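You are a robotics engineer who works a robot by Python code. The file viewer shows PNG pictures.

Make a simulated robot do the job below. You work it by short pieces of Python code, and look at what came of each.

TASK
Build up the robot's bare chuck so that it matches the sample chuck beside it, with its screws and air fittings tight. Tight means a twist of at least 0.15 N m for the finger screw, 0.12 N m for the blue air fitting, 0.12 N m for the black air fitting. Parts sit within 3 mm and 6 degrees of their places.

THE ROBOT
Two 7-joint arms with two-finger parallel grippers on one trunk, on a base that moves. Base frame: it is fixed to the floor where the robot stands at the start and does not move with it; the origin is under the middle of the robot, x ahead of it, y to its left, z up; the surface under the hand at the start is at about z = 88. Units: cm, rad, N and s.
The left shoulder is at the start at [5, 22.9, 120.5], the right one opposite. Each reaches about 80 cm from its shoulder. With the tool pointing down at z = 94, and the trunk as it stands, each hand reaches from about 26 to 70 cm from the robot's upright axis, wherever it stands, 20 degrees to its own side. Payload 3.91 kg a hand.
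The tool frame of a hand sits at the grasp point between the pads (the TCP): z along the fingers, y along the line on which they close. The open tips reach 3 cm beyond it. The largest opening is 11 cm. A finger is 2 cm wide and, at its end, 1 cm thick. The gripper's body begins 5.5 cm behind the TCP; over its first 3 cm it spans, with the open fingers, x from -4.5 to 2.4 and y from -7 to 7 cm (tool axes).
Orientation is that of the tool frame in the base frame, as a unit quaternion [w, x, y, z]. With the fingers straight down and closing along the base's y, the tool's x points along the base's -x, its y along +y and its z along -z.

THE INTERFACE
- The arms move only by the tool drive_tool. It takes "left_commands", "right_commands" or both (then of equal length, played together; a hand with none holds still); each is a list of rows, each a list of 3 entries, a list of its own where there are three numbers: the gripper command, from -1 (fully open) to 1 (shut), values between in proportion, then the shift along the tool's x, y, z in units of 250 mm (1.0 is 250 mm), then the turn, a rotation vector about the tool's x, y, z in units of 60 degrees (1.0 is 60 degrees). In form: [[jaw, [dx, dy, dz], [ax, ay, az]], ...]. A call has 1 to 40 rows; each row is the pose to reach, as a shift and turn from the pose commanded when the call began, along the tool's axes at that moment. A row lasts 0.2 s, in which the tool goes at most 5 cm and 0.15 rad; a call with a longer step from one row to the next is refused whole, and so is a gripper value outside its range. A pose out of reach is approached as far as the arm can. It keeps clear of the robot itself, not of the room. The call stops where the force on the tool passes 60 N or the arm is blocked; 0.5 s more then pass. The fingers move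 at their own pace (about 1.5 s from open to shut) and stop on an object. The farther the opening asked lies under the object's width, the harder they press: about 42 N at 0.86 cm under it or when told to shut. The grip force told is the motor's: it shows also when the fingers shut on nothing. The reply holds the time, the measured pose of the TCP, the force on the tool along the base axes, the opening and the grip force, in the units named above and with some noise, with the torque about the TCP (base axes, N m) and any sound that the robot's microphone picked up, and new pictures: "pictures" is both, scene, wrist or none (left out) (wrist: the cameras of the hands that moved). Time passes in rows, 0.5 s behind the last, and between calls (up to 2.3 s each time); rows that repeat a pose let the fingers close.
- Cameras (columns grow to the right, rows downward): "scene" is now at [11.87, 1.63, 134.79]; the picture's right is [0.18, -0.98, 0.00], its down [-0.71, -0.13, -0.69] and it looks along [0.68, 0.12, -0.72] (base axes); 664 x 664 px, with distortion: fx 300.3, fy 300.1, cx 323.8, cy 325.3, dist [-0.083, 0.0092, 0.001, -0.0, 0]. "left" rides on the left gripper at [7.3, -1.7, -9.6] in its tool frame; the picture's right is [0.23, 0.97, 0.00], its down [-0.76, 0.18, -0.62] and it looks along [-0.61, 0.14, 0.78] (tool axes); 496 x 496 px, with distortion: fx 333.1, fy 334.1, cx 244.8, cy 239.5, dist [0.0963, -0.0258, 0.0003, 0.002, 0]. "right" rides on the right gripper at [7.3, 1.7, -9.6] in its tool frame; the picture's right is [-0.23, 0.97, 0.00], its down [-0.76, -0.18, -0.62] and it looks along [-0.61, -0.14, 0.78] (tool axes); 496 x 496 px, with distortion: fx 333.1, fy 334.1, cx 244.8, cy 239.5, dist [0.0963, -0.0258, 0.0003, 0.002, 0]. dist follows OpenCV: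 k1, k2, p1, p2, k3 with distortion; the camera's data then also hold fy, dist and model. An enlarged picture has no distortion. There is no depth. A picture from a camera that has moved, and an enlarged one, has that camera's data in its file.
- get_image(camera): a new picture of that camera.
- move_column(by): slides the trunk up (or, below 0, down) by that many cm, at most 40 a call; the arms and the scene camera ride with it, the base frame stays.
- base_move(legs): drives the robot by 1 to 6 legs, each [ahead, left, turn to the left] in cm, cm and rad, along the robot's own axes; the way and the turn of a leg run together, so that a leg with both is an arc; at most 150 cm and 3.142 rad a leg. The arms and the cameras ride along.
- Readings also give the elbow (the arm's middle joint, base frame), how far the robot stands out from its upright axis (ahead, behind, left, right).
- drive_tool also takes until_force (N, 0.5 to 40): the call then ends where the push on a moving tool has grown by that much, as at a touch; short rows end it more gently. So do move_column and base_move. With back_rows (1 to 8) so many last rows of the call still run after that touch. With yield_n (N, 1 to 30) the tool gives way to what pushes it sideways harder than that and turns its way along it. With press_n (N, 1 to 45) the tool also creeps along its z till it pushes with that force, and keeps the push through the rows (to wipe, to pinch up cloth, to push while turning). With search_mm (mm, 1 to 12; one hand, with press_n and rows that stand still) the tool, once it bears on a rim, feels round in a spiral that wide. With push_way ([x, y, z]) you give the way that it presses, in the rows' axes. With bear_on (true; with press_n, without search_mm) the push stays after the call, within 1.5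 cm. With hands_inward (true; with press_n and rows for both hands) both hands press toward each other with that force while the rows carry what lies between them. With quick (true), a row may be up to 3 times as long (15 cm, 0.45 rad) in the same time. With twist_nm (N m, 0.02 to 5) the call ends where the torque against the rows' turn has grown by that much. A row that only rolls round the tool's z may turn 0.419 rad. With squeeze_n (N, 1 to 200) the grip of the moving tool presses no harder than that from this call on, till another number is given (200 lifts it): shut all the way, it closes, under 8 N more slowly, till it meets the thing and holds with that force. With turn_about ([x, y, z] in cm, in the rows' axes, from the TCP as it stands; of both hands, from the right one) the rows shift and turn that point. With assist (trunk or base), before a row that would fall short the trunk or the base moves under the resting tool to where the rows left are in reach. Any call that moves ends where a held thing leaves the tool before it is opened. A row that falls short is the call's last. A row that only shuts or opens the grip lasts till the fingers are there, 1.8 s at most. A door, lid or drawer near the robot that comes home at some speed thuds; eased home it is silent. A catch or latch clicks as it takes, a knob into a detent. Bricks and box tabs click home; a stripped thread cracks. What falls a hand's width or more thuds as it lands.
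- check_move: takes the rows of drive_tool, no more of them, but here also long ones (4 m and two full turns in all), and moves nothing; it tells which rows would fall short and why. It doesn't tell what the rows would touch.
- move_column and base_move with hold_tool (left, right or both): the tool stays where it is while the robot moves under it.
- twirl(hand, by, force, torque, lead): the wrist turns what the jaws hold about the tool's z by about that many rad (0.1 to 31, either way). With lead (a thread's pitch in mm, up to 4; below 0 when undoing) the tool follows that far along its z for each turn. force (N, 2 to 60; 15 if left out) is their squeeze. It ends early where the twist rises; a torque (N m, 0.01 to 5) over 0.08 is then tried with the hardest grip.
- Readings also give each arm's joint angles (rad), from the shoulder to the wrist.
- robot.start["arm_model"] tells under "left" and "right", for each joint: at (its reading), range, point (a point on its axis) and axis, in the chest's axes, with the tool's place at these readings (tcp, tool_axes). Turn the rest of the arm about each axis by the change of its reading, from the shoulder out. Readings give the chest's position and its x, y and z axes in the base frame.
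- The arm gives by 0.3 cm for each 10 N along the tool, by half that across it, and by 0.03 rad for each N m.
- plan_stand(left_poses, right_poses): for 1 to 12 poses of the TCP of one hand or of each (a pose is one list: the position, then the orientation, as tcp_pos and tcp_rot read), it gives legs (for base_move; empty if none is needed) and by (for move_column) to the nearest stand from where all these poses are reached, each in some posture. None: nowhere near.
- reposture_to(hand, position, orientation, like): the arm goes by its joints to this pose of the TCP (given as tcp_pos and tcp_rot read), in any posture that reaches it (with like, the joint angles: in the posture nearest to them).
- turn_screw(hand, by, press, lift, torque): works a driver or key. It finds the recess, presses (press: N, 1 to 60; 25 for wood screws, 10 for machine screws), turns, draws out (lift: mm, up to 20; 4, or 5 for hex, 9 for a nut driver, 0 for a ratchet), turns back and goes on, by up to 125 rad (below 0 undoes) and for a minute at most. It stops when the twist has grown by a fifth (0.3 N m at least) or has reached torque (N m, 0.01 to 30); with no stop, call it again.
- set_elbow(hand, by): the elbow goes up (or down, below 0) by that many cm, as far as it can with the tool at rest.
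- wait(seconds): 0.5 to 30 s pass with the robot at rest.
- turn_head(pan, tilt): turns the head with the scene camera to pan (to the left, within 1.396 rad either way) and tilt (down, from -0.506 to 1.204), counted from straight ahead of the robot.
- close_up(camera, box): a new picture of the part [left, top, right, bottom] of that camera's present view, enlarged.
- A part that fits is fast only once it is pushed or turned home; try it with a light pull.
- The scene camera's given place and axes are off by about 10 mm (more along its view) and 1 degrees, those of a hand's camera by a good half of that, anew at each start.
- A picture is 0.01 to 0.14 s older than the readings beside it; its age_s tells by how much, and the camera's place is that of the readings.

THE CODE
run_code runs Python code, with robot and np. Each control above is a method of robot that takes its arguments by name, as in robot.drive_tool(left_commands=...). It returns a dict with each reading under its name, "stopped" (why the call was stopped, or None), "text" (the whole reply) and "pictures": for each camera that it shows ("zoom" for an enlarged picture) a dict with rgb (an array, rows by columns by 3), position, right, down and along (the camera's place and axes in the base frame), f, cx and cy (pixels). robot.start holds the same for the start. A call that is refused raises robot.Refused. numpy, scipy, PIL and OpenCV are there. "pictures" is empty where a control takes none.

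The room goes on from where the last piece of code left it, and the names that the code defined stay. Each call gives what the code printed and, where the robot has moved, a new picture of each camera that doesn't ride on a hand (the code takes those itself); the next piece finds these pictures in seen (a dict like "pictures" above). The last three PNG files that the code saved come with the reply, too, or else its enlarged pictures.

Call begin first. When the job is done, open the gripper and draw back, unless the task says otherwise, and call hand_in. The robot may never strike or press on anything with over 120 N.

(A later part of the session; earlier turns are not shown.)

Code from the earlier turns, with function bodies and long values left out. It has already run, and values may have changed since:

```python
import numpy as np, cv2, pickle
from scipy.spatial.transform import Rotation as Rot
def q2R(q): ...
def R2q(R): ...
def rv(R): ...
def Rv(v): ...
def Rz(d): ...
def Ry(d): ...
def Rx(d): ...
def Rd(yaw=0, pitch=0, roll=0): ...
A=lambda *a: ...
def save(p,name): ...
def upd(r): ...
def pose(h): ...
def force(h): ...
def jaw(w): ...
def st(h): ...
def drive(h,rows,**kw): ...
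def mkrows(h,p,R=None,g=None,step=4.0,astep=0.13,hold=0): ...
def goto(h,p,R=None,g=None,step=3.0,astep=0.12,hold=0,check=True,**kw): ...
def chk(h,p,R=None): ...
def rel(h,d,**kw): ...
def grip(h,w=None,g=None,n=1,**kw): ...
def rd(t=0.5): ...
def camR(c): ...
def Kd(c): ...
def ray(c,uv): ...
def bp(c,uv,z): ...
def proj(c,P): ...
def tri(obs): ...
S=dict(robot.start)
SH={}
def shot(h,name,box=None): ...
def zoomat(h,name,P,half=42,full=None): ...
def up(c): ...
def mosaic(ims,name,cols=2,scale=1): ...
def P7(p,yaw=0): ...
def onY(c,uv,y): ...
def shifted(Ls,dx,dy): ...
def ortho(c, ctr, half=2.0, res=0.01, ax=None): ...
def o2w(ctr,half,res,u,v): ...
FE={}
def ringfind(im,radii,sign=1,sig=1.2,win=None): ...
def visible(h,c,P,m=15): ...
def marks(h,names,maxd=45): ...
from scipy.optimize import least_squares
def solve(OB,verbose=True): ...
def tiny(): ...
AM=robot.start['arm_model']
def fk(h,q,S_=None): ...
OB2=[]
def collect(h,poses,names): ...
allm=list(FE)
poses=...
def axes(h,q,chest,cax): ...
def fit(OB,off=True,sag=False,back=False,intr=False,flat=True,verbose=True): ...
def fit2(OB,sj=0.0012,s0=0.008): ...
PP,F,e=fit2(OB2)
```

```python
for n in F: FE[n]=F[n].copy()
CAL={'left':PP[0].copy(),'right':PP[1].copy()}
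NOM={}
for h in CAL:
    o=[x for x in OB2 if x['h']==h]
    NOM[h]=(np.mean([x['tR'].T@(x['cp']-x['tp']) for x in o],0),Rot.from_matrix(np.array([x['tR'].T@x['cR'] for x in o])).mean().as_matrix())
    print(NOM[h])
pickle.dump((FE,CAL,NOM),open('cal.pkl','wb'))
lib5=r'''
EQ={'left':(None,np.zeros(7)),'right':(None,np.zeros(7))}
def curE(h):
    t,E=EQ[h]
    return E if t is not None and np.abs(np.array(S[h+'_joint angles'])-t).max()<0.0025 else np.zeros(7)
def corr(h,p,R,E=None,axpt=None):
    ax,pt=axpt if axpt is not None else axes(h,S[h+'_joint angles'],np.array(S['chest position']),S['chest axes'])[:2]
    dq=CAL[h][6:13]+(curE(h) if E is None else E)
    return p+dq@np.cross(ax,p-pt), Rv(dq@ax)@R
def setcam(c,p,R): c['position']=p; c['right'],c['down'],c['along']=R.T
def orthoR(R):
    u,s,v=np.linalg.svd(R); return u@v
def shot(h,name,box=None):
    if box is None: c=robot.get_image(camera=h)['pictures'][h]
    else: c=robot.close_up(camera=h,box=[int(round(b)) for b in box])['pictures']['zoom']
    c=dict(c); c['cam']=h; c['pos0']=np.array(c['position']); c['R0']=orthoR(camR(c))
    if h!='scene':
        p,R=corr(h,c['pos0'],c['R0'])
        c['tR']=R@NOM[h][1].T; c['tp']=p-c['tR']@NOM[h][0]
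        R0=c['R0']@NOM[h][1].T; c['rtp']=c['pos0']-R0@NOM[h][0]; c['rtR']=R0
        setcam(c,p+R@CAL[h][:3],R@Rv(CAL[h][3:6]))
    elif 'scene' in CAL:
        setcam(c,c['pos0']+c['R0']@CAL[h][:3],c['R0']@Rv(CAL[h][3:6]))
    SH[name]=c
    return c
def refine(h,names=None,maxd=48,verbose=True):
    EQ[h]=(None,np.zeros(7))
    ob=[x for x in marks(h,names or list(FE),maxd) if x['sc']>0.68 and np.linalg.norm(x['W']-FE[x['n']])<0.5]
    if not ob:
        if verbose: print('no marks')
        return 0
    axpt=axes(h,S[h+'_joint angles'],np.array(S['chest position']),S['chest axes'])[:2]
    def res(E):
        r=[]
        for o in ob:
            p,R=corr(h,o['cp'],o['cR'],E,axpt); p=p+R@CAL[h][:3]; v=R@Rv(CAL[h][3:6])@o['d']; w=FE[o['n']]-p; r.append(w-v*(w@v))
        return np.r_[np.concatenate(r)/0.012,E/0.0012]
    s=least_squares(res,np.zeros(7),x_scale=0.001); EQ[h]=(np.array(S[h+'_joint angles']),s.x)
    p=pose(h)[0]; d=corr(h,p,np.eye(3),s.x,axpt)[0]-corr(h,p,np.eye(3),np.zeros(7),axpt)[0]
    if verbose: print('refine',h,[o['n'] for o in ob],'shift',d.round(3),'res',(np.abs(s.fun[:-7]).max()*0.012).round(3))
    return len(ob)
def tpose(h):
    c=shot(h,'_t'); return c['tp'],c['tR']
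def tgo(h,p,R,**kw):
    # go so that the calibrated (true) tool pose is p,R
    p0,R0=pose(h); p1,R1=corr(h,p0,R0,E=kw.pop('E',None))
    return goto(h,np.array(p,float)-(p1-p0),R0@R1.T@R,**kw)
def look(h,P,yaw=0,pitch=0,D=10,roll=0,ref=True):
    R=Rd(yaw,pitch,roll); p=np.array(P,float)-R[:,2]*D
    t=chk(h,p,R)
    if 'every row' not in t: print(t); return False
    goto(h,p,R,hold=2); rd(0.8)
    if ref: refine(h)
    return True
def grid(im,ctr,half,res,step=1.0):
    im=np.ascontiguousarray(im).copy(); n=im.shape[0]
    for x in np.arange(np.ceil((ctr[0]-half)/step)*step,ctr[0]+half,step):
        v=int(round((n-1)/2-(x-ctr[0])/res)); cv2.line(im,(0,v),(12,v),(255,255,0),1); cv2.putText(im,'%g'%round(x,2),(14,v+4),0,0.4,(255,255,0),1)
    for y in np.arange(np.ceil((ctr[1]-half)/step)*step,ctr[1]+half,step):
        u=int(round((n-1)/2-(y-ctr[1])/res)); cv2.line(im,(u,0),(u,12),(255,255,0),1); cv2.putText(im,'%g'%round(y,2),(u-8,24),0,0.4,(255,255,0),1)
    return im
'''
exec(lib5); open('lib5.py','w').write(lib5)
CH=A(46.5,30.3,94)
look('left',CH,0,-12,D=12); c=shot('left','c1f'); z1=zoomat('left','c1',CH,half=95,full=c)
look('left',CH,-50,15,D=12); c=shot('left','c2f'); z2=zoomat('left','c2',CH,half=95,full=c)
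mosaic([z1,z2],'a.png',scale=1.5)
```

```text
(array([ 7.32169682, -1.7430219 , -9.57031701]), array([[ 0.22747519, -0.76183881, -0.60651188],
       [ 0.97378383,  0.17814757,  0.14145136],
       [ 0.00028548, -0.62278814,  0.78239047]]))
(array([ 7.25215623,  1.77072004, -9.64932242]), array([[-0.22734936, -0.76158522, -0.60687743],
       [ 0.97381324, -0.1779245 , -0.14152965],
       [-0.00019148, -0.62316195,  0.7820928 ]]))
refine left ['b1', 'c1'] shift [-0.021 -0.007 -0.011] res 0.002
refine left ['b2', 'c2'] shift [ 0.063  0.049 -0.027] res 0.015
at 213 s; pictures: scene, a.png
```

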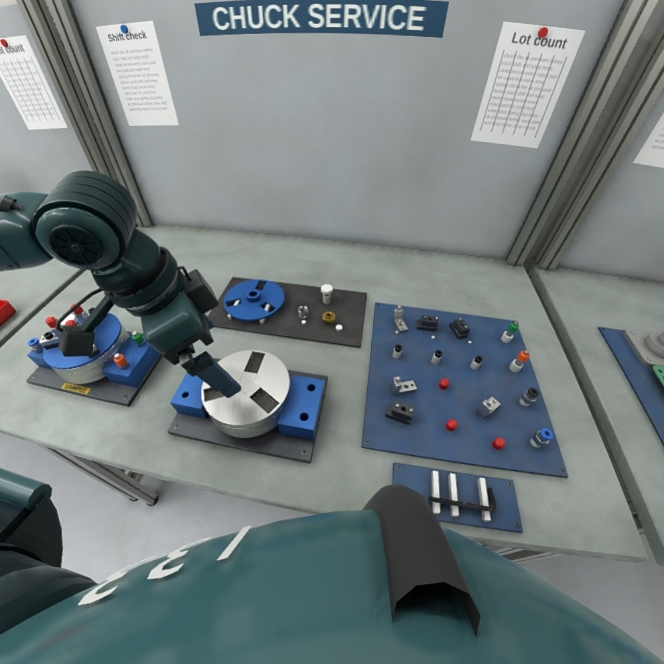

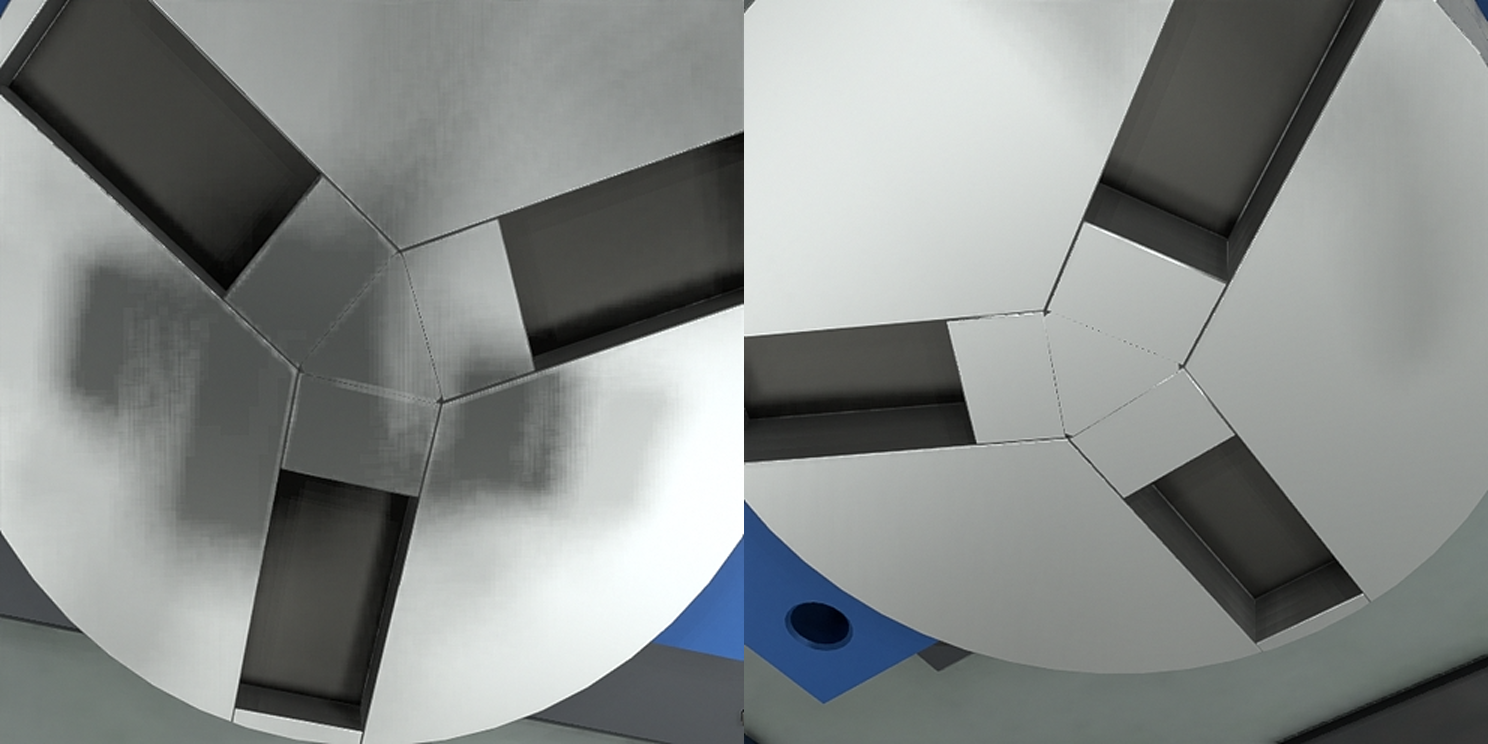

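```python
lib6=r'''
from scipy.ndimage import map_coordinates
from scipy.optimize import least_squares
def U(u,v,s=1.5,ox=0,oy=0): return A((u-ox+0.5)/s-0.5,(v-oy+0.5)/s-0.5)
def circ(c,r,a0=0,a1=360,n=48,R=None):
    t=np.radians(np.linspace(a0,a1,n)); P=np.c_[r*np.cos(t),r*np.sin(t),0*t]
    return np.array(c,float)+(P if R is None else P@R.T)
def seg(a,b,n=14,m=0.08):
    t=np.linspace(m,1-m,n)[:,None]; return np.array(a,float)*(1-t)+np.array(b,float)*t
def rect(c,L,W,ang,n=14,m=0.08):
    R=Rz(ang); P=[np.array(c,float)+R@A(a*L/2,b*W/2,0) for a,b in((1,1),(-1,1),(-1,-1),(1,-1))]
    return [seg(P[i],P[(i+1)%4],n,m) for i in range(4)]
def draw(c,lines,col=(255,255,0),s=1.5,im=None):
    if im is None: im=cv2.resize(c['rgb'],None,fx=s,fy=s,interpolation=cv2.INTER_CUBIC)
    for L in lines:
        for u,v in ((np.atleast_2d(proj(c,L))+0.5)*s-0.5):
            if abs(u)<1e4 and abs(v)<1e4: cv2.circle(im,(int(round(u*16)),int(round(v*16))),14,col,-1,cv2.LINE_AA,4)
    return im
def edgefit(cams,model,x0,search=(14,8,4,3),prior=None,verbose=True,thr=2.0):
    x=np.array(x0,float); x0=x.copy(); gr=[]
    for c in cams:
        g=cv2.GaussianBlur(np.sqrt(c['rgb'].astype(np.float32))*16,(0,0),1.0); gr.append(g)
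    for sr in search:
        T=[]
        for c,g in zip(cams,gr):
            for li,L in enumerate(model(x,c)):
                uv=proj(c,L); t=np.gradient(uv,axis=0); nr=np.c_[-t[:,1],t[:,0]]; nr/=np.linalg.norm(nr,axis=1)[:,None]+1e-9
                s=np.arange(-sr-1,sr+1.01,0.5); Q=uv[:,None,:]+s[None,:,None]*nr[:,None,:]
                v=np.stack([map_coordinates(g[...,k],[Q[...,1],Q[...,0]],order=1,mode='nearest') for k in range(3)],-1)
                d=np.linalg.norm(v[:,4:]-v[:,:-4],axis=2)/2/1.7; ss=s[2:-2]
                dw=d*np.exp(-0.5*(ss/(sr*0.8))**2)
                k=np.clip(dw.argmax(1),1,len(ss)-2); i=np.arange(len(k))
                a,b,e=d[i,k-1],d[i,k],d[i,k+1]; off=ss[k]+0.5*np.clip(0.5*(a-e)/(a-2*b+e-1e-9),-1,1)
                ok=(b>thr)&(uv.min(1)>2)&(uv.max(1)<g.shape[0]-3)
                T.append((uv+off[:,None]*nr,nr,ok))
        def res(x):
            r=[]; j=0
            for c in cams:
                for L in model(x,c):
                    q,nr,ok=T[j]; j+=1; r.append((((proj(c,L)-q)*nr).sum(1))[ok])
            r=np.concatenate(r)
            return r if prior is None else np.r_[r,(x-x0)/np.array(prior)]
        s=least_squares(res,x,loss='cauchy',f_scale=max(0.7,sr/6),diff_step=None); x=s.x
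    r=s.fun
    if verbose: print('fit',x.round(3),'n',len(r),'med',np.median(np.abs(r)).round(2),'inl',(np.abs(r)<1.2).mean().round(2))
    return x
'''
exec(lib6); open('lib6.py','w').write(lib6)
z1,z2=SH['c1'],SH['c2']
V=[]
for a,b in [((400,251),(1046,312)),((300,369),(1068,437)),((442,402),(1184,367)),((281,469),(1124,498)),((418,497),(1236,436)),((237,709),(1258,642)),((361,731),(1364,594))]:
    X,r=tri([(z1,U(*a)),(z2,U(*b,ox=744))]); V.append(X); print(X.round(3),r)
print(np.mean(V[:3],0))
print('floor',tri([(z1,U(357,707)),(z2,U(1334,561,ox=744))]))
def m_ch(x,c):
    cx,cy,z,ang,r0,r1,W,R=x; L=[]
    for k in range(3):
        a=ang+120*k; L+=rect(A(cx,cy,z)+Rz(a)@A((r0+r1)/2,0,0),r1-r0,W,a)
    return L+[circ((cx,cy,z),R,n=90)]
cc=np.mean(V[:3],0)
x=edgefit([z1,z2,SH['c1f'],SH['c2f']],m_ch,[cc[0],cc[1],cc[2],0,V[3][0]-cc[0],V[5][0]-cc[0],V[4][1]-V[3][1],V[5][0]-cc[0]+0.35],search=(5,3,2))
mosaic([draw(z1,m_ch(x,z1)),draw(z2,m_ch(x,z2))],'a.png')
```

```text
[44.786 30.317 94.776] [[0.3, 0.7], [-0.7, -0.2]]
[46.747 29.184 94.77 ] [[0.2, 0.5], [-0.4, -0.2]]
[46.767 31.46  94.749] [[0.2, 0.5], [-0.5, -0.2]]
[48.307 29.179 94.738] [[0.0, 0.0], [-0.0, -0.0]]
[48.288 31.436 94.776] [[0.2, 0.4], [-0.4, -0.2]]
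[52.538 29.213 94.727] [[0.2, 0.4], [-0.4, -0.2]]
[52.537 31.439 94.721] [[0.6, 1.2], [-1.2, -0.6]]
[46.09984176 30.32040795 94.76470742]
floor (array([52.17902949, 31.2311409 , 94.15329157]), [[-2.2, -4.6], [4.5, 2.2]])
fit [46.1   30.293 94.728  0.074  2.198  6.405  2.312  6.786] n 819 med 0.24 inl 1.0
at 213 s; pictures: a.png
```

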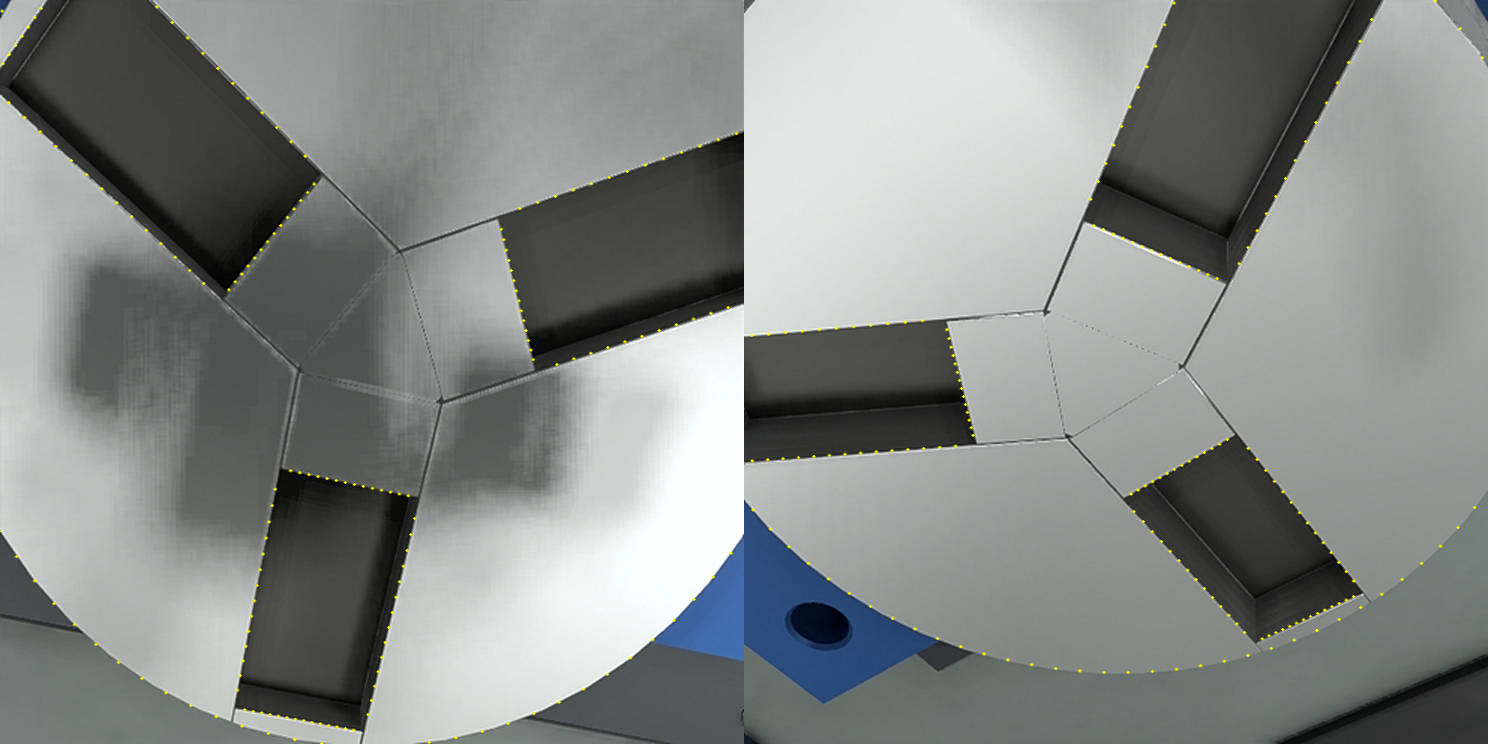

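```python
CH=A(46.10,30.30,94.73)
z2=SH['c2']
# pocket floor depth from the far pocket's corner seen in view 2
v=ray(z2,U(1256,597,ox=744))[0]; o=z2['position']; 
for tgt,i in ((52.5,0),(29.17,1)): print('floor',o+v*(tgt-o[i])/v[i])
c1,c2=SH['c1f'],SH['c2f']
mosaic([c1,c2],'a.png',scale=1.5)
```

```text
floor [52.5        29.22189736 93.54917264]
floor [52.58585184 29.17       93.44448921]
at 213 s; pictures: a.png
```

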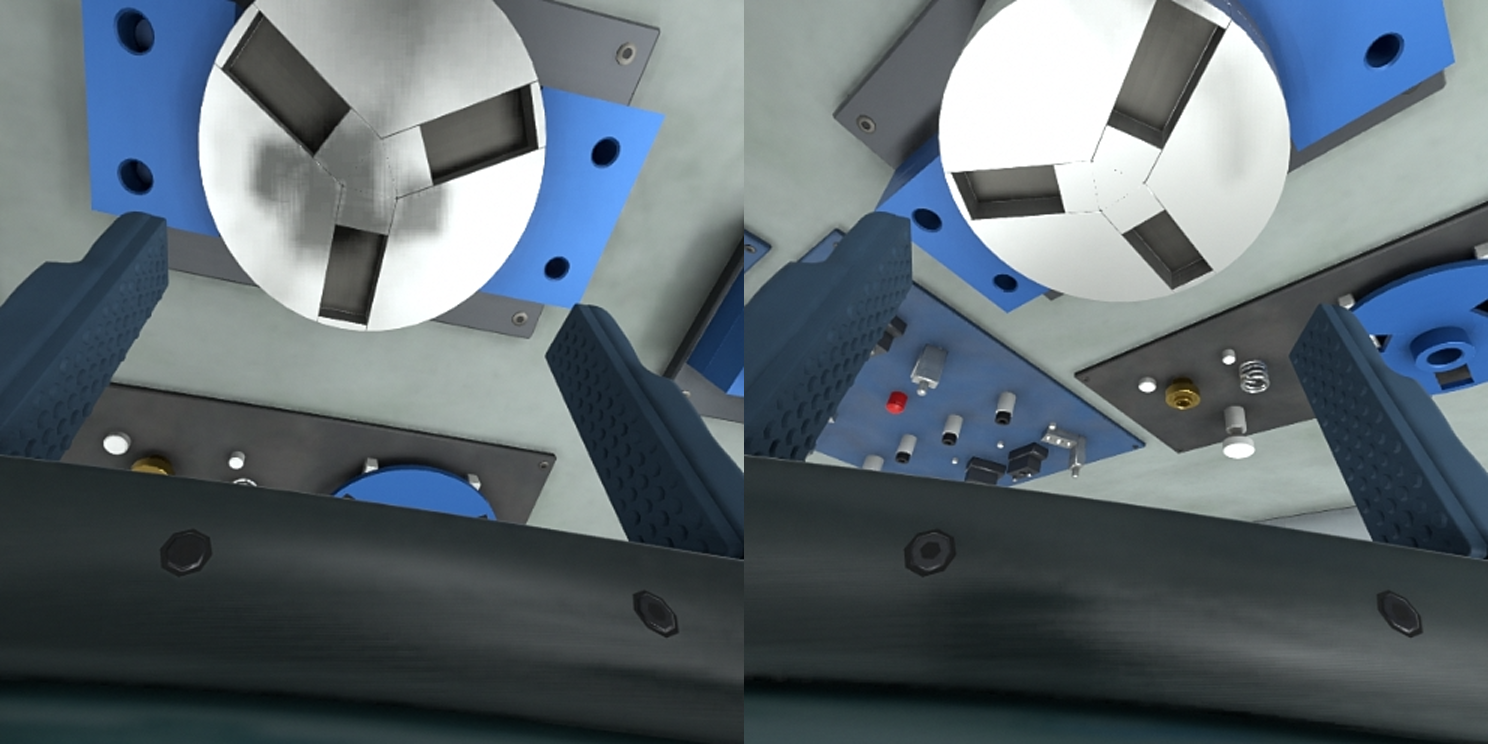

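```python
H={}
for n,a,b in [('orange',(136,32),(926,219)),('green',(136,176),(1005,283)),('black',(556,268),(1384,50))]:
    H[n],r=tri([(c1,U(*a)),(c2,U(*b,ox=744))]); print(n,H[n].round(2),r)
H['blue']=bp(c1,U(605,151),H['black'][2]); print(H['blue'])
HV={n:[] for n in H}
for P,yaw,pit,ns in [(A(46,22,94),0,-8,['orange','green']),(A(46,22,94),-70,5,['orange','green']),(A(46,39,94),0,-8,['blue','black']),(A(46,39,94),-75,5,['blue','black'])]:
    look('left',P,yaw,pit,D=12); c=shot('left','f')
    for n in ns: HV[n].append(zoomat('left','z',H[n],full=c))
ims=[]
for n in H:
    m=lambda x,c:[circ(x[:3],x[3])]
    ims+=[z['rgb'] for z in HV[n]]
mosaic(ims,'a.png',cols=4,scale=0.75)
```

```text
orange [43.46 20.59 92.62] [[-0.4, -0.7], [0.5, 0.1]]
green [48.64 20.57 92.65] [[0.1, 0.2], [-0.2, -0.0]]
black [48.71 40.15 92.36] [[-0.0, -0.0], [0.1, 0.0]]
[43.4428847  40.14544438 92.36161561]
refine left ['c2'] shift [0.021 0.02  0.005] res 0.001
refine left ['b2', 'c2', 't1', 'k4'] shift [-0.006 -0.08  -0.06 ] res 0.013
refine left ['c1', 's2'] shift [-0.016 -0.     0.07 ] res 0.014
refine left ['b2', 'c2', 't1'] shift [ 0.031 -0.035  0.021] res 0.009
at 226 s; pictures: scene, a.png
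```

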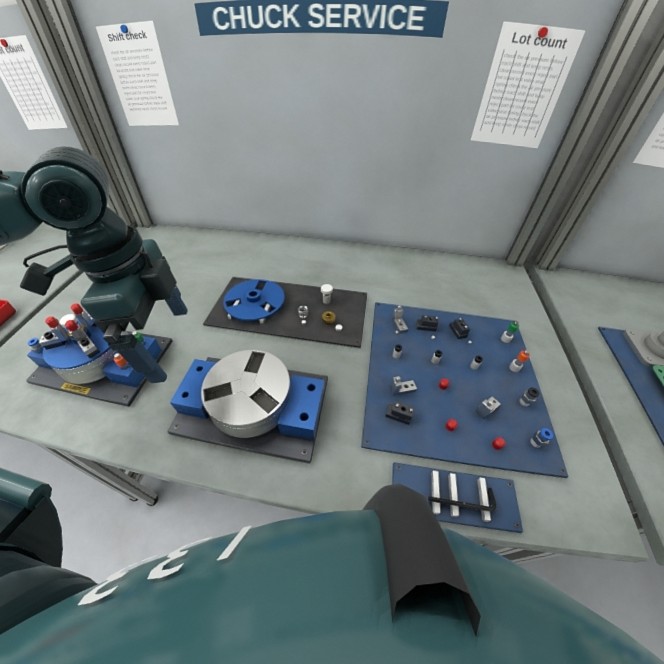

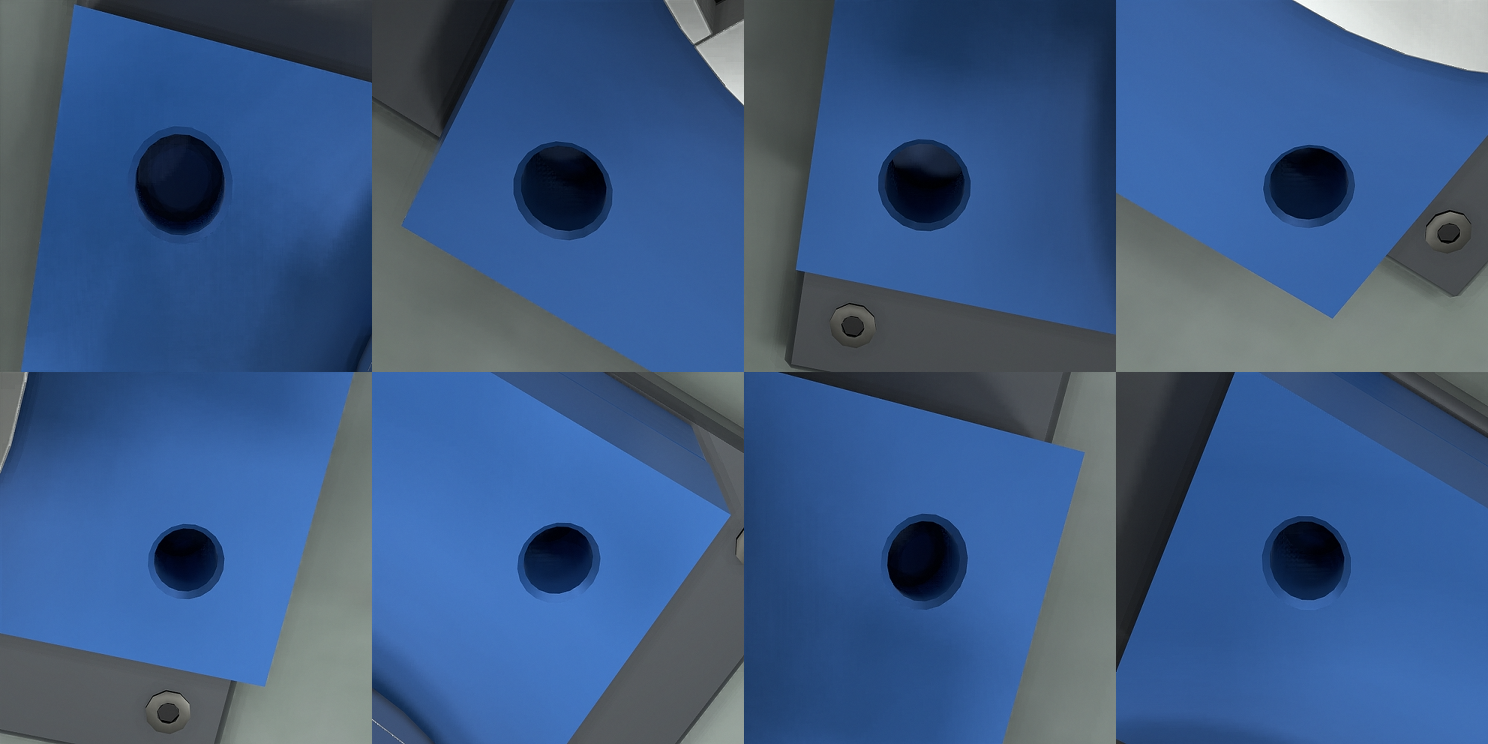

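```python
m=lambda x,c:[circ(x[:3],x[3]),circ(x[:3]-A(0,0,x[4]),x[3]-x[4])]
ims=[]; HF={}
for n,r0 in [('orange',0.72),('green',0.72),('blue',0.62),('black',0.62)]:
    x=edgefit(HV[n],m,[H[n][0],H[n][1],92.6,r0,0.08],search=(10,5,3,2),thr=0.8,prior=[1,1,1,.1,.02]); HF[n]=x
    ims+=[draw(z,m(x,z),s=1)[130:370,130:370] for z in HV[n]]
def markpt(z,P):
    im=ortho(z,P,1.0,0.0125); b=ringfind(im,np.arange(12,20,1.0)); return o2w(P,1.0,0.0125,b[1],b[2]),b[0]
print(markpt(HV['green'][0],A(52.6,19.7,89.12)),markpt(HV['green'][1],A(52.6,19.7,89.12)),markpt(HV['black'][0],A(52.6,40.9,89.12)))
mosaic(ims,'a.png',cols=4)
```

```text
fit [43.502 20.55  92.556  0.673  0.   ] n 173 med 0.83 inl 0.71
fit [48.681 20.553 92.622  0.671  0.   ] n 187 med 0.74 inl 0.81
fit [43.461 40.122 92.458  0.554  0.   ] n 185 med 0.89 inl 0.75
fit [48.717 40.108 92.533  0.615  0.102] n 193 med 0.42 inl 0.99
(array([52.73041275, 19.70766511, 89.12      ]), 0.824455738067627) (array([52.75498765, 19.73899729, 89.12      ]), 0.8324394226074219) (array([52.69088583, 40.89761642, 89.12      ]), 0.843621551990509)
at 226 s; pictures: a.png
```

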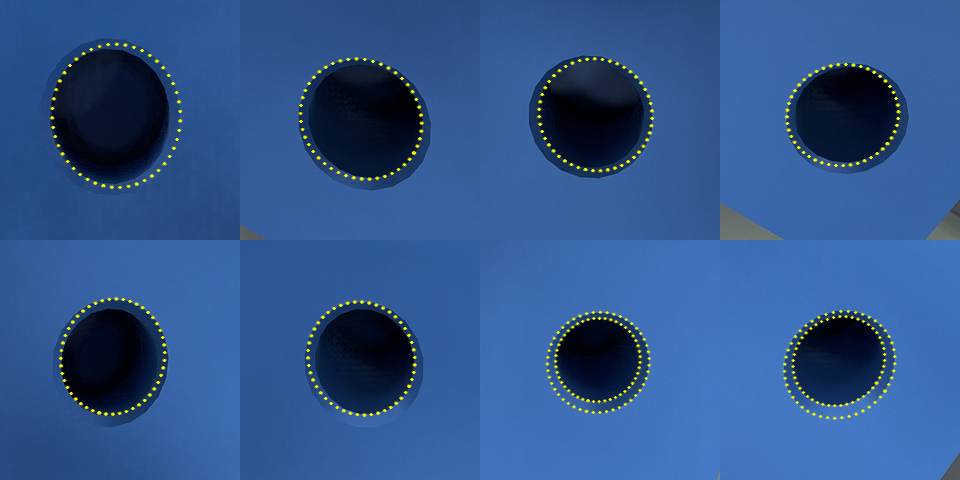

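```python
m=lambda x,c:[circ(x[:3],x[3]),circ(x[:3]-A(0,0,.1),x[3]-.1)]
for n,p0,r0 in [('orange',(43.5,20.5),0.72),('green',(48.7,20.5),0.72),('blue',(43.5,40.1),0.615),('black',(48.7,40.1),0.615)]:
    x=edgefit(HV[n],m,[p0[0],p0[1],92.53,r0],search=(4,3,2),thr=0.8); HF[n]=x
FE['b3']=A(52.73,19.72,89.12); FE['b4']=A(52.70,40.88,89.12)
goto('left',A(46,46,114),Rd(0))
TV={}
for nm,P,yaw,pit in [('A1',A(52,3,90),0,-5),('A2',A(52,3,90),60,15),('B1',A(52,-12,90),0,-5),('B2',A(52,-12,90),-55,15)]:
    if look('right',P,yaw,pit,D=16): TV[nm]=shot('right',nm)
mosaic([TV[k] for k in TV],'a.png',scale=1.4)
```

```text
fit [43.543 20.491 92.502  0.738] n 186 med 0.82 inl 0.71
fit [48.756 20.501 92.518  0.737] n 192 med 0.58 inl 0.78
fit [43.514 40.104 92.537  0.613] n 187 med 0.52 inl 0.97
fit [48.717 40.108 92.533  0.614] n 188 med 0.43 inl 0.99
no marks
refine right ['c2', 'c3', 't1', 't3', 'b3'] shift [-0.115 -0.062  0.027] res 0.028
no marks
refine right ['t2'] shift [-0.016  0.011 -0.019] res 0.001
at 243 s; pictures: scene, a.png
```

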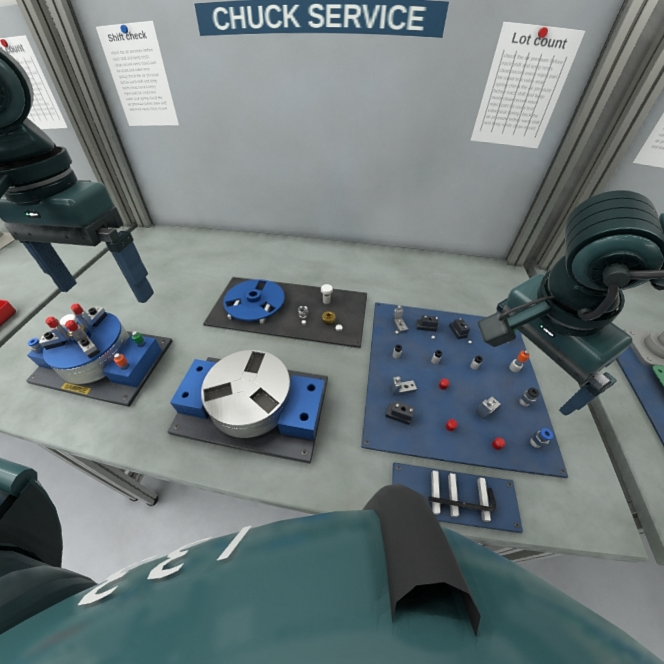

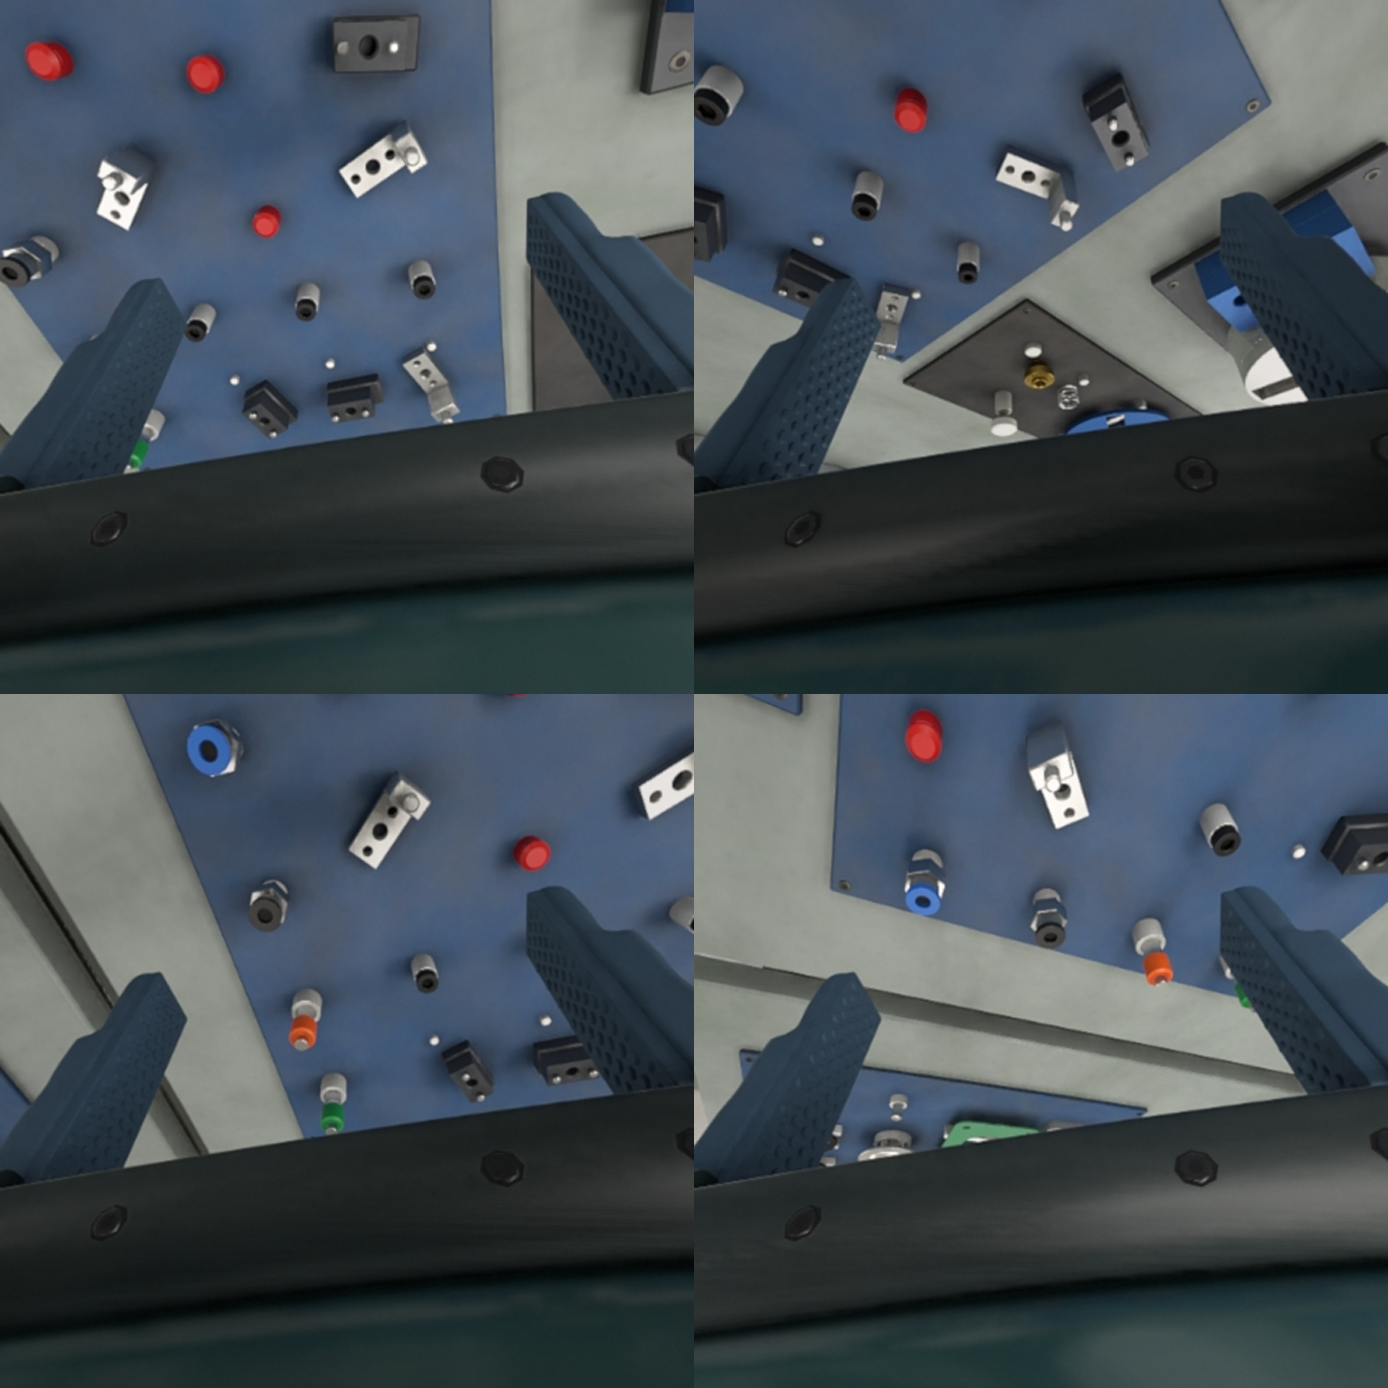

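```python
H={'orange':A(43.52,20.50,92.53),'green':A(48.72,20.50,92.53),'blue':A(43.51,40.10,92.53),'black':A(48.72,40.11,92.53)}
a1,a2=TV['A1'],TV['A2']
J1,r=tri([(a1,U(368,46,1.4)),(a2,U(1120,137,1.4,694))]); print('J1',J1.round(2),r)
F1,r=tri([(a1,U(373,167,1.4)),(a2,U(1028,176,1.4,694))]); print('F1',F1.round(2),r)
JV=[];FV=[]
for yaw,pit in [(0,0),(80,12),(-60,25)]:
    if look('right',(J1+F1)/2,yaw,pit,D=11):
        c=shot('right','f'); JV.append(zoomat('right','z',J1-A(0,0,.7),half=55,full=c)); FV.append(zoomat('right','z',F1+A(0,0.5,0.7),half=60,full=c))
mosaic(JV+FV,'a.png',cols=3)
```

```text
J1 [48.33  5.33 91.18] [[-0.1, 1.0], [0.7, -0.4]]
F1 [53.88  4.58 89.45] [[-0.0, 0.3], [0.3, -0.2]]
refine right ['c2'] shift [ 0.084 -0.059  0.035] res 0.002
right hand would fall short: row 10, 11 (row 10: joint 7 at its end (1 is at the shoulder); short by 0.0 cm and 0.052 rad; another posture of the arm reaches the last pose; with assist the robot looks for a place from which the rows are in reach)
refine right ['k1', 'k2'] shift [ 0.04  -0.058 -0.004] res 0.017
at 249 s; pictures: scene, a.png
```

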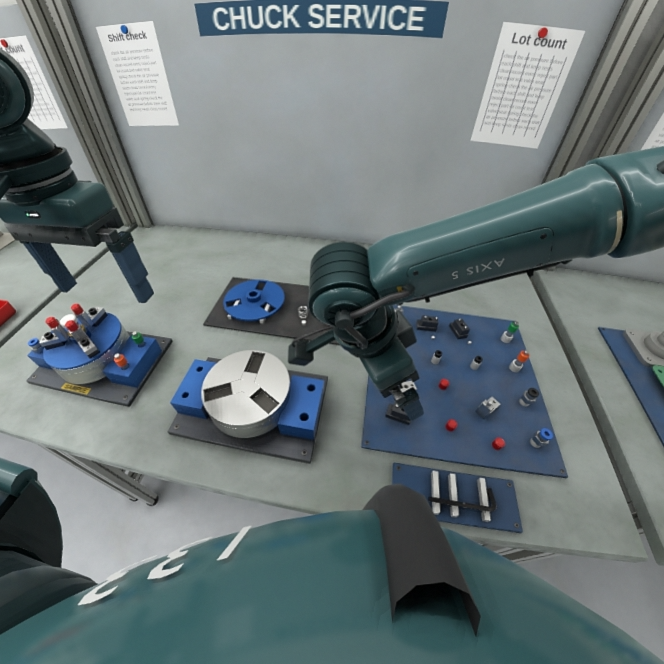

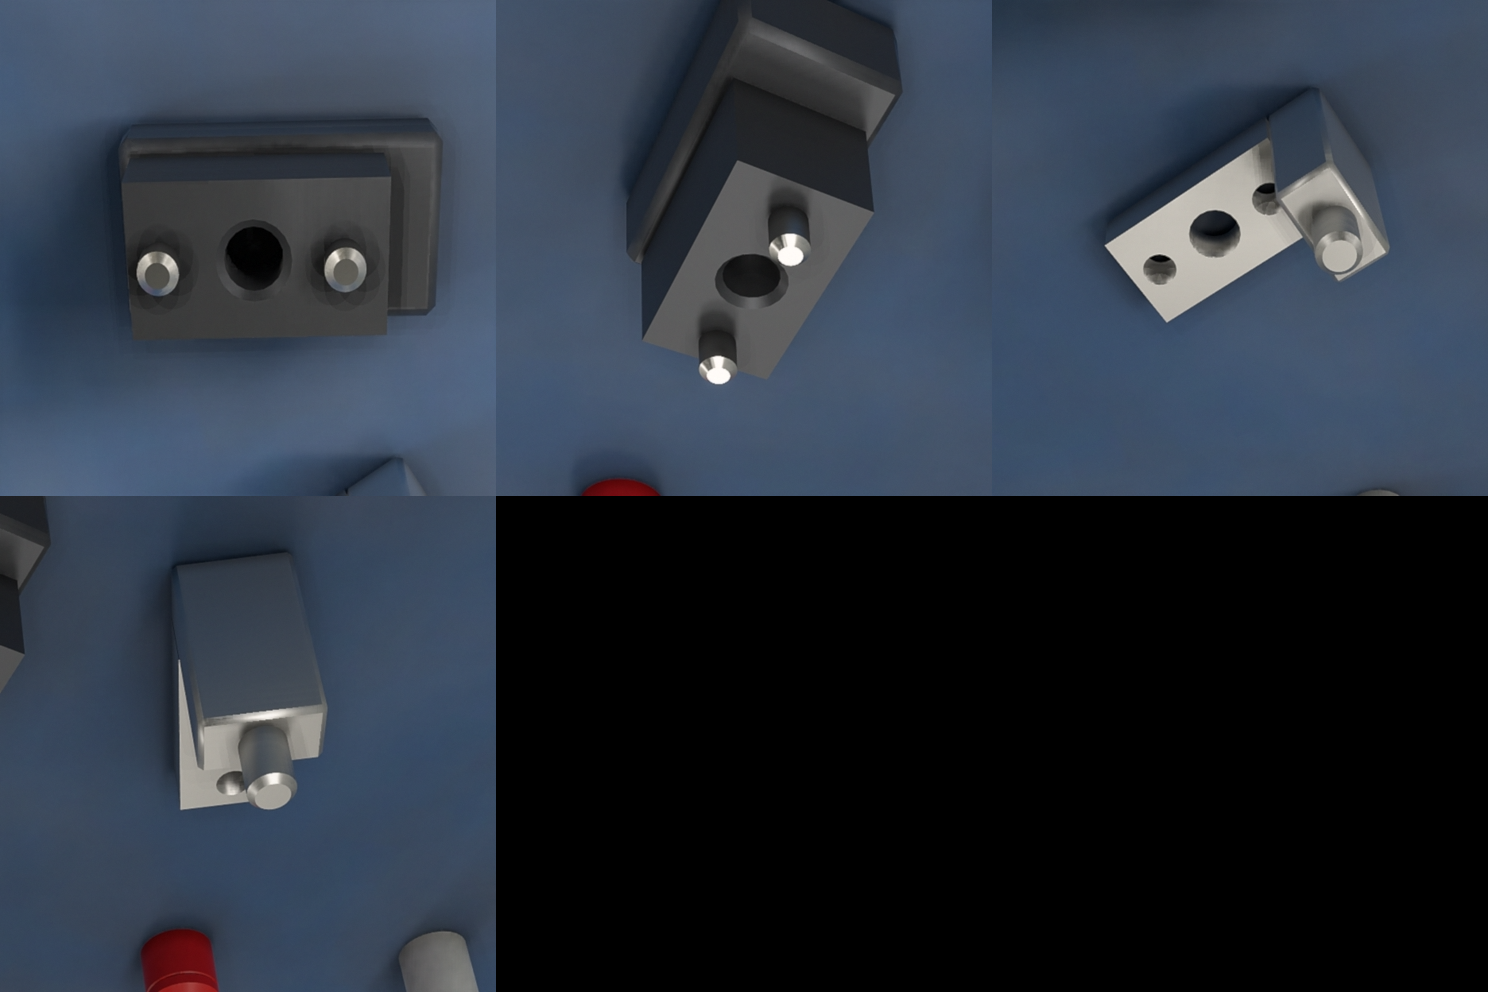

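```python
def T2(c1,a,c2,b,n=''):
    X,r=tri([(c1,A(*a)),(c2,A(*b))]); print(n,X.round(3),r); return X
o=496
pts={}
for n,a,b in [('np',(390,176),(738-o,160)),('fp',(386,335),(873-o,210)),('fm',(132,339),(767-o,379)),('nm',(123,183),(642-o,340)),('pin+',(345,272),(790-o,256)),('pin-',(157,274),(718-o,375)),('hole',(257,260),(751-o,281)),('foot np',(435,141),(748-o,27)),('foot fp',(432,308),(893-o,92)),('base np',(386,153),(735-o,78))]:
    pts[n]=T2(JV[0],a,JV[1],b,n)
print()
for n,a,b in [('pin top',(1339-992,256),(273,796-496)),('end corner',(1104-992,245),(181,809-496)),('up1',(1329-992,165),(204,723-496)),('up2',(1387-992,250),(324,709-496)),('up3',(1338-992,279),(319,755-496)),('up4',(1280-992,197),(201,768-496)),('bot1',(1315-992,88),(174,566-496)),('hole out',(1160-992,269),(233,783-496))]:
    pts[n]=T2(FV[0],a,FV[1],b,n)
tiny()
```

```text
np [47.863  7.215 91.199] [[0.3, 1.5], [-1.4, -0.5]]
fp [49.622  6.838 91.172] [[0.0, 0.0], [-0.0, -0.0]]
fm [48.942  3.718 91.218] [[0.5, 1.8], [-1.5, -0.5]]
nm [47.191  4.123 91.242] [[0.1, 0.6], [-0.5, -0.2]]
pin+ [48.622  6.49  91.811] [[0.2, 0.9], [-0.8, -0.3]]
pin- [48.137  4.309 91.824] [[0.4, 1.8], [-1.5, -0.5]]
hole [48.377  5.469 91.261] [[0.1, 0.6], [-0.5, -0.2]]
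foot np [47.904  7.876 89.732] [[0.2, 1.4], [-1.3, -0.5]]
foot fp [49.805  7.507 89.839] [[-0.2, -0.9], [0.9, 0.3]]
base np [47.87   7.25  89.843] [[0.2, 1.1], [-1.0, -0.4]]

pin top [53.111  6.612 92.791] [[0.3, 1.2], [-1.2, -0.5]]
end corner [53.681  2.749 89.503] [[0.5, 1.7], [-1.6, -0.7]]
up1 [52.182  6.71  91.737] [[0.4, 1.6], [-1.6, -0.7]]
up2 [53.718  7.339 91.758] [[0.5, 1.6], [-1.7, -0.8]]
up3 [54.035  6.53  91.764] [[0.6, 2.1], [-2.2, -1.0]]
up4 [52.473  5.914 91.769] [[0.1, 0.5], [-0.4, -0.2]]
bot1 [52.154  6.718 88.635] [[0.1, 0.4], [-0.4, -0.2]]
hole out [54.309  3.57  89.543] [[0.4, 1.3], [-1.3, -0.6]]
at 249 s; pictures: t.png
```

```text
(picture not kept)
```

```python
def box_top(u0,u1,w,z,n=12): return rect(A((u0+u1)/2,0,z),u1-u0,w,0,n)
def place(Ls,p,R): return [np.array(p)+L@R.T for L in Ls]
def vis_bottom(u0,u1,w,z,camloc):
    # bottom edges of the faces that look at the camera
    r=box_top(u0,u1,w,z); out=[]
    if camloc[1]>w/2: out.append(r[0])
    if camloc[0]<u0: out.append(r[1])
    if camloc[1]<-w/2: out.append(r[2])
    if camloc[0]>u1: out.append(r[3])
    return out
def m_j(x,c):
    p=x[:3]; R=Rz(x[3]); u0,u1,w,pd,ph,rh=x[4:10]
    L=box_top(u0,u1,w,0)+[circ((pd,0,ph),.14,n=16),circ((-pd,0,ph),.14,n=16),circ((0,0,0),rh,n=30)]
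    return place(L,p,R)
x=edgefit(JV,m_j,[48.39,5.44,91.22,77.7,-1.55,1.63,1.8,1.1,0.6,0.43],search=(5,3,2),thr=1.0)
def m_f(x,c):
    p=x[:3]; R=Rz(x[3]); u0,w,pd,u1,u2,h,hp,up=x[4:12]
    L=[circ((0,0,0),.38,n=30),circ((-pd,0,0),.26,n=20),seg((u0,-w/2,0),(u0,w/2,0)),seg((u0,-w/2,0),(0.8,-w/2,0)),seg((u0,w/2,0),(0.8,w/2,0)),circ((up,0,hp),.23,n=20)]
    if c is FV[1]: L=[L[2][:5],L[4],L[5]]
    L+=box_top(u1,u2,w-.14,h)
    return place(L,p,R)
y=edgefit(FV,m_f,[53.89,4.6,89.52,111.5,-1.65,1.8,1.1,1.7,2.6,2.28,3.28,2.15],search=(6,3,2),thr=1.5)
mosaic([draw(z,m_j(x,z)) for z in JV]+[draw(z,m_f(y,z)) for z in FV],'a.png')
```

```text
fit [48.38   5.412 91.215 77.839 -1.544  1.661  1.797  1.125  0.616  0.464] n 212 med 0.55 inl 0.77
fit [ 53.938   4.563  89.408 112.188  -1.613   1.813   1.088   1.744   2.633   2.39    3.402   2.226] n 232 med 0.53 inl 0.79
at 249 s; pictures: a.png
```

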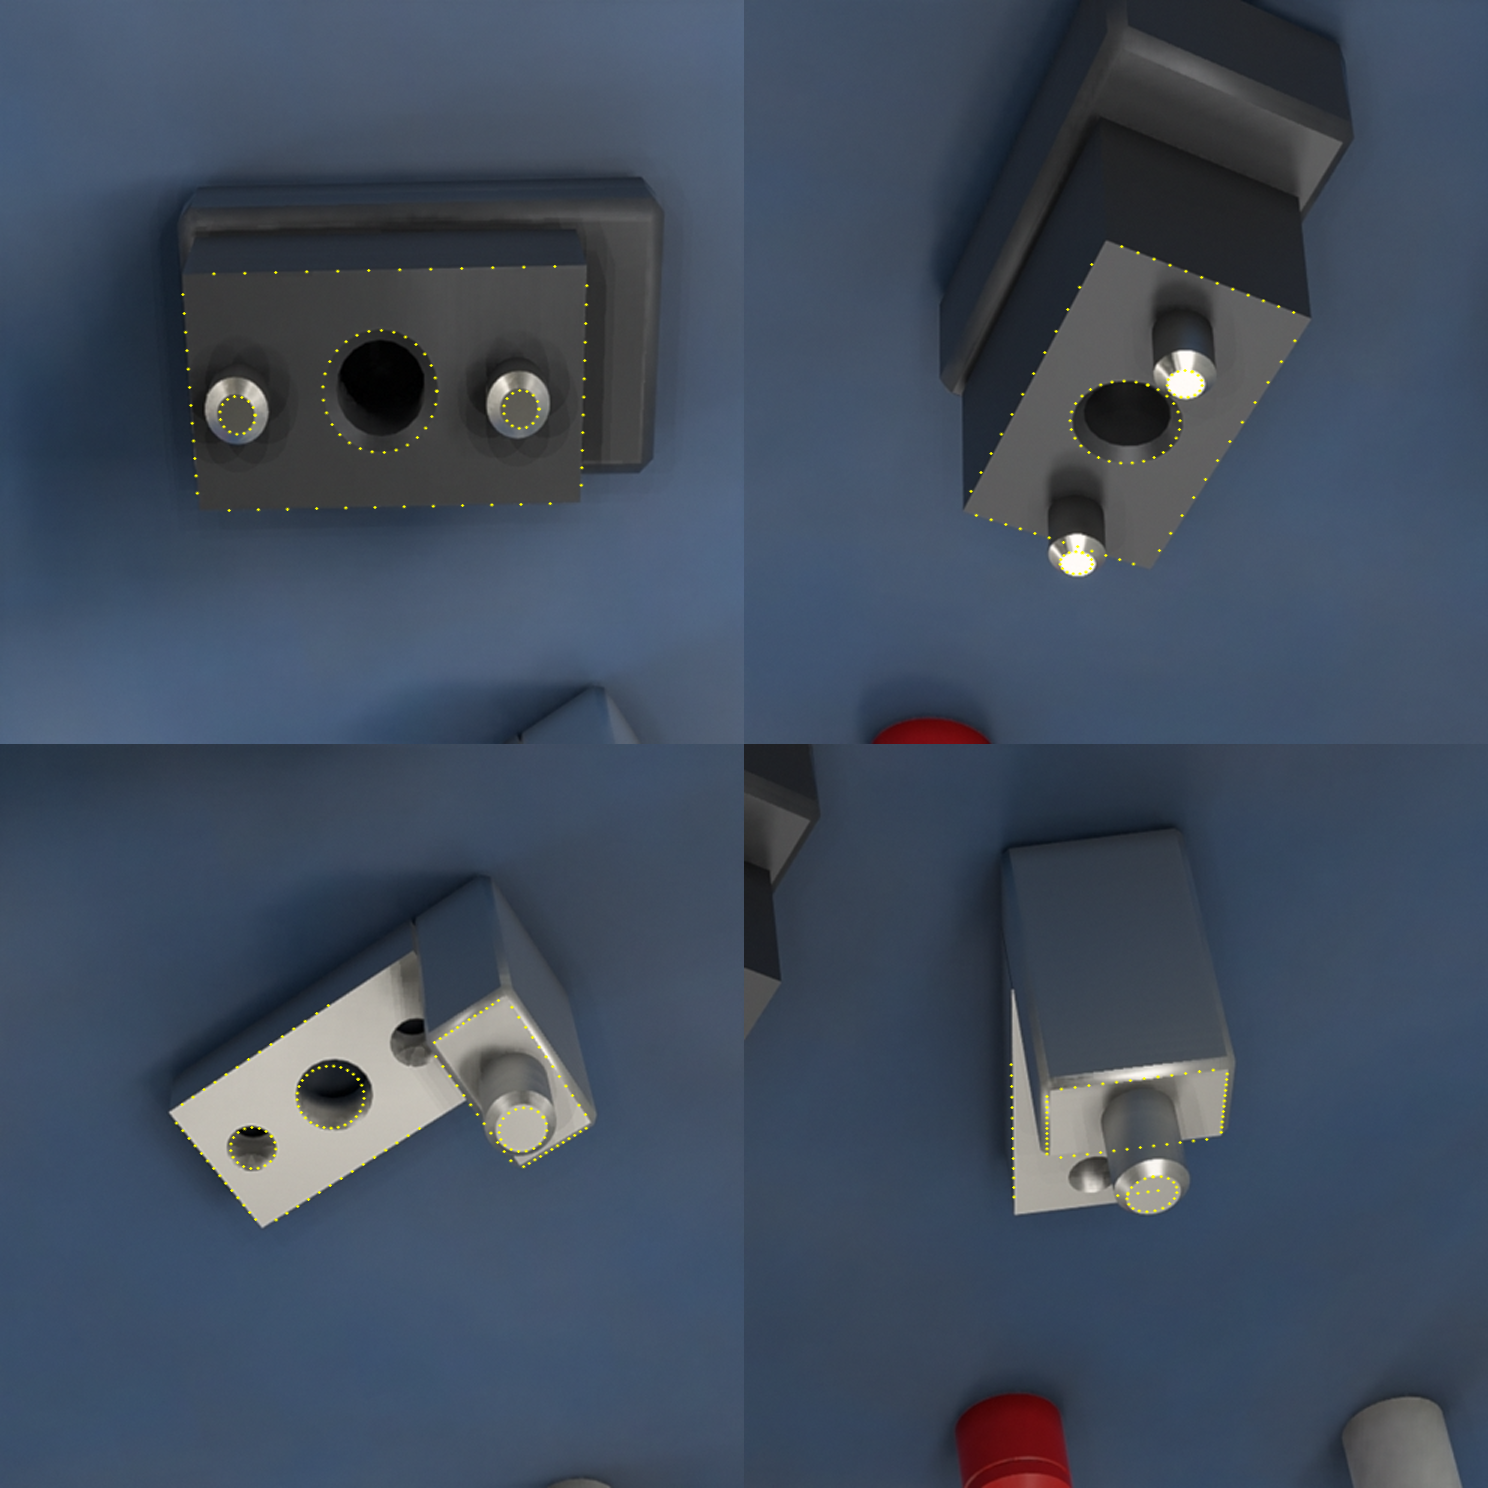

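```python
goto('right',A(48,2,106),Rd(0),hold=2)
def toolcam(c):
    d=dict(c); p=c['tR'].T@(c['position']-c['tp']); R=c['tR'].T@camR(c); setcam(d,p,R); return d
GP={}
ims=[]
for h in ['right','left']:
    for w in [6.0,2.0]:
        grip(h,w); rd(0.5); c=shot(h,'f'); tc=toolcam(c); ww=S[h+'_grip_width']
        u,v=proj(tc,A(0,0,2.2)); hf=110 if w>3 else 60
        z=toolcam(shot(h,'z',[u-hf,v-hf,u+hf,v+hf])); GP[h,w]=(z,ww); print(h,ww)
        L=[]
        for s in (1,-1): L+=[seg((1,s*ww/2,0),(1,s*ww/2,3),m=0),seg((-1,s*ww/2,0),(-1,s*ww/2,3),m=0),seg((1,s*ww/2,3),(-1,s*ww/2,3),m=0)]
        ims.append(draw(z,L))
mosaic(ims,'a.png')
```

```text
right 6.04
right 2.02
left 5.96
left 1.98
at 258 s; pictures: scene, a.png
```

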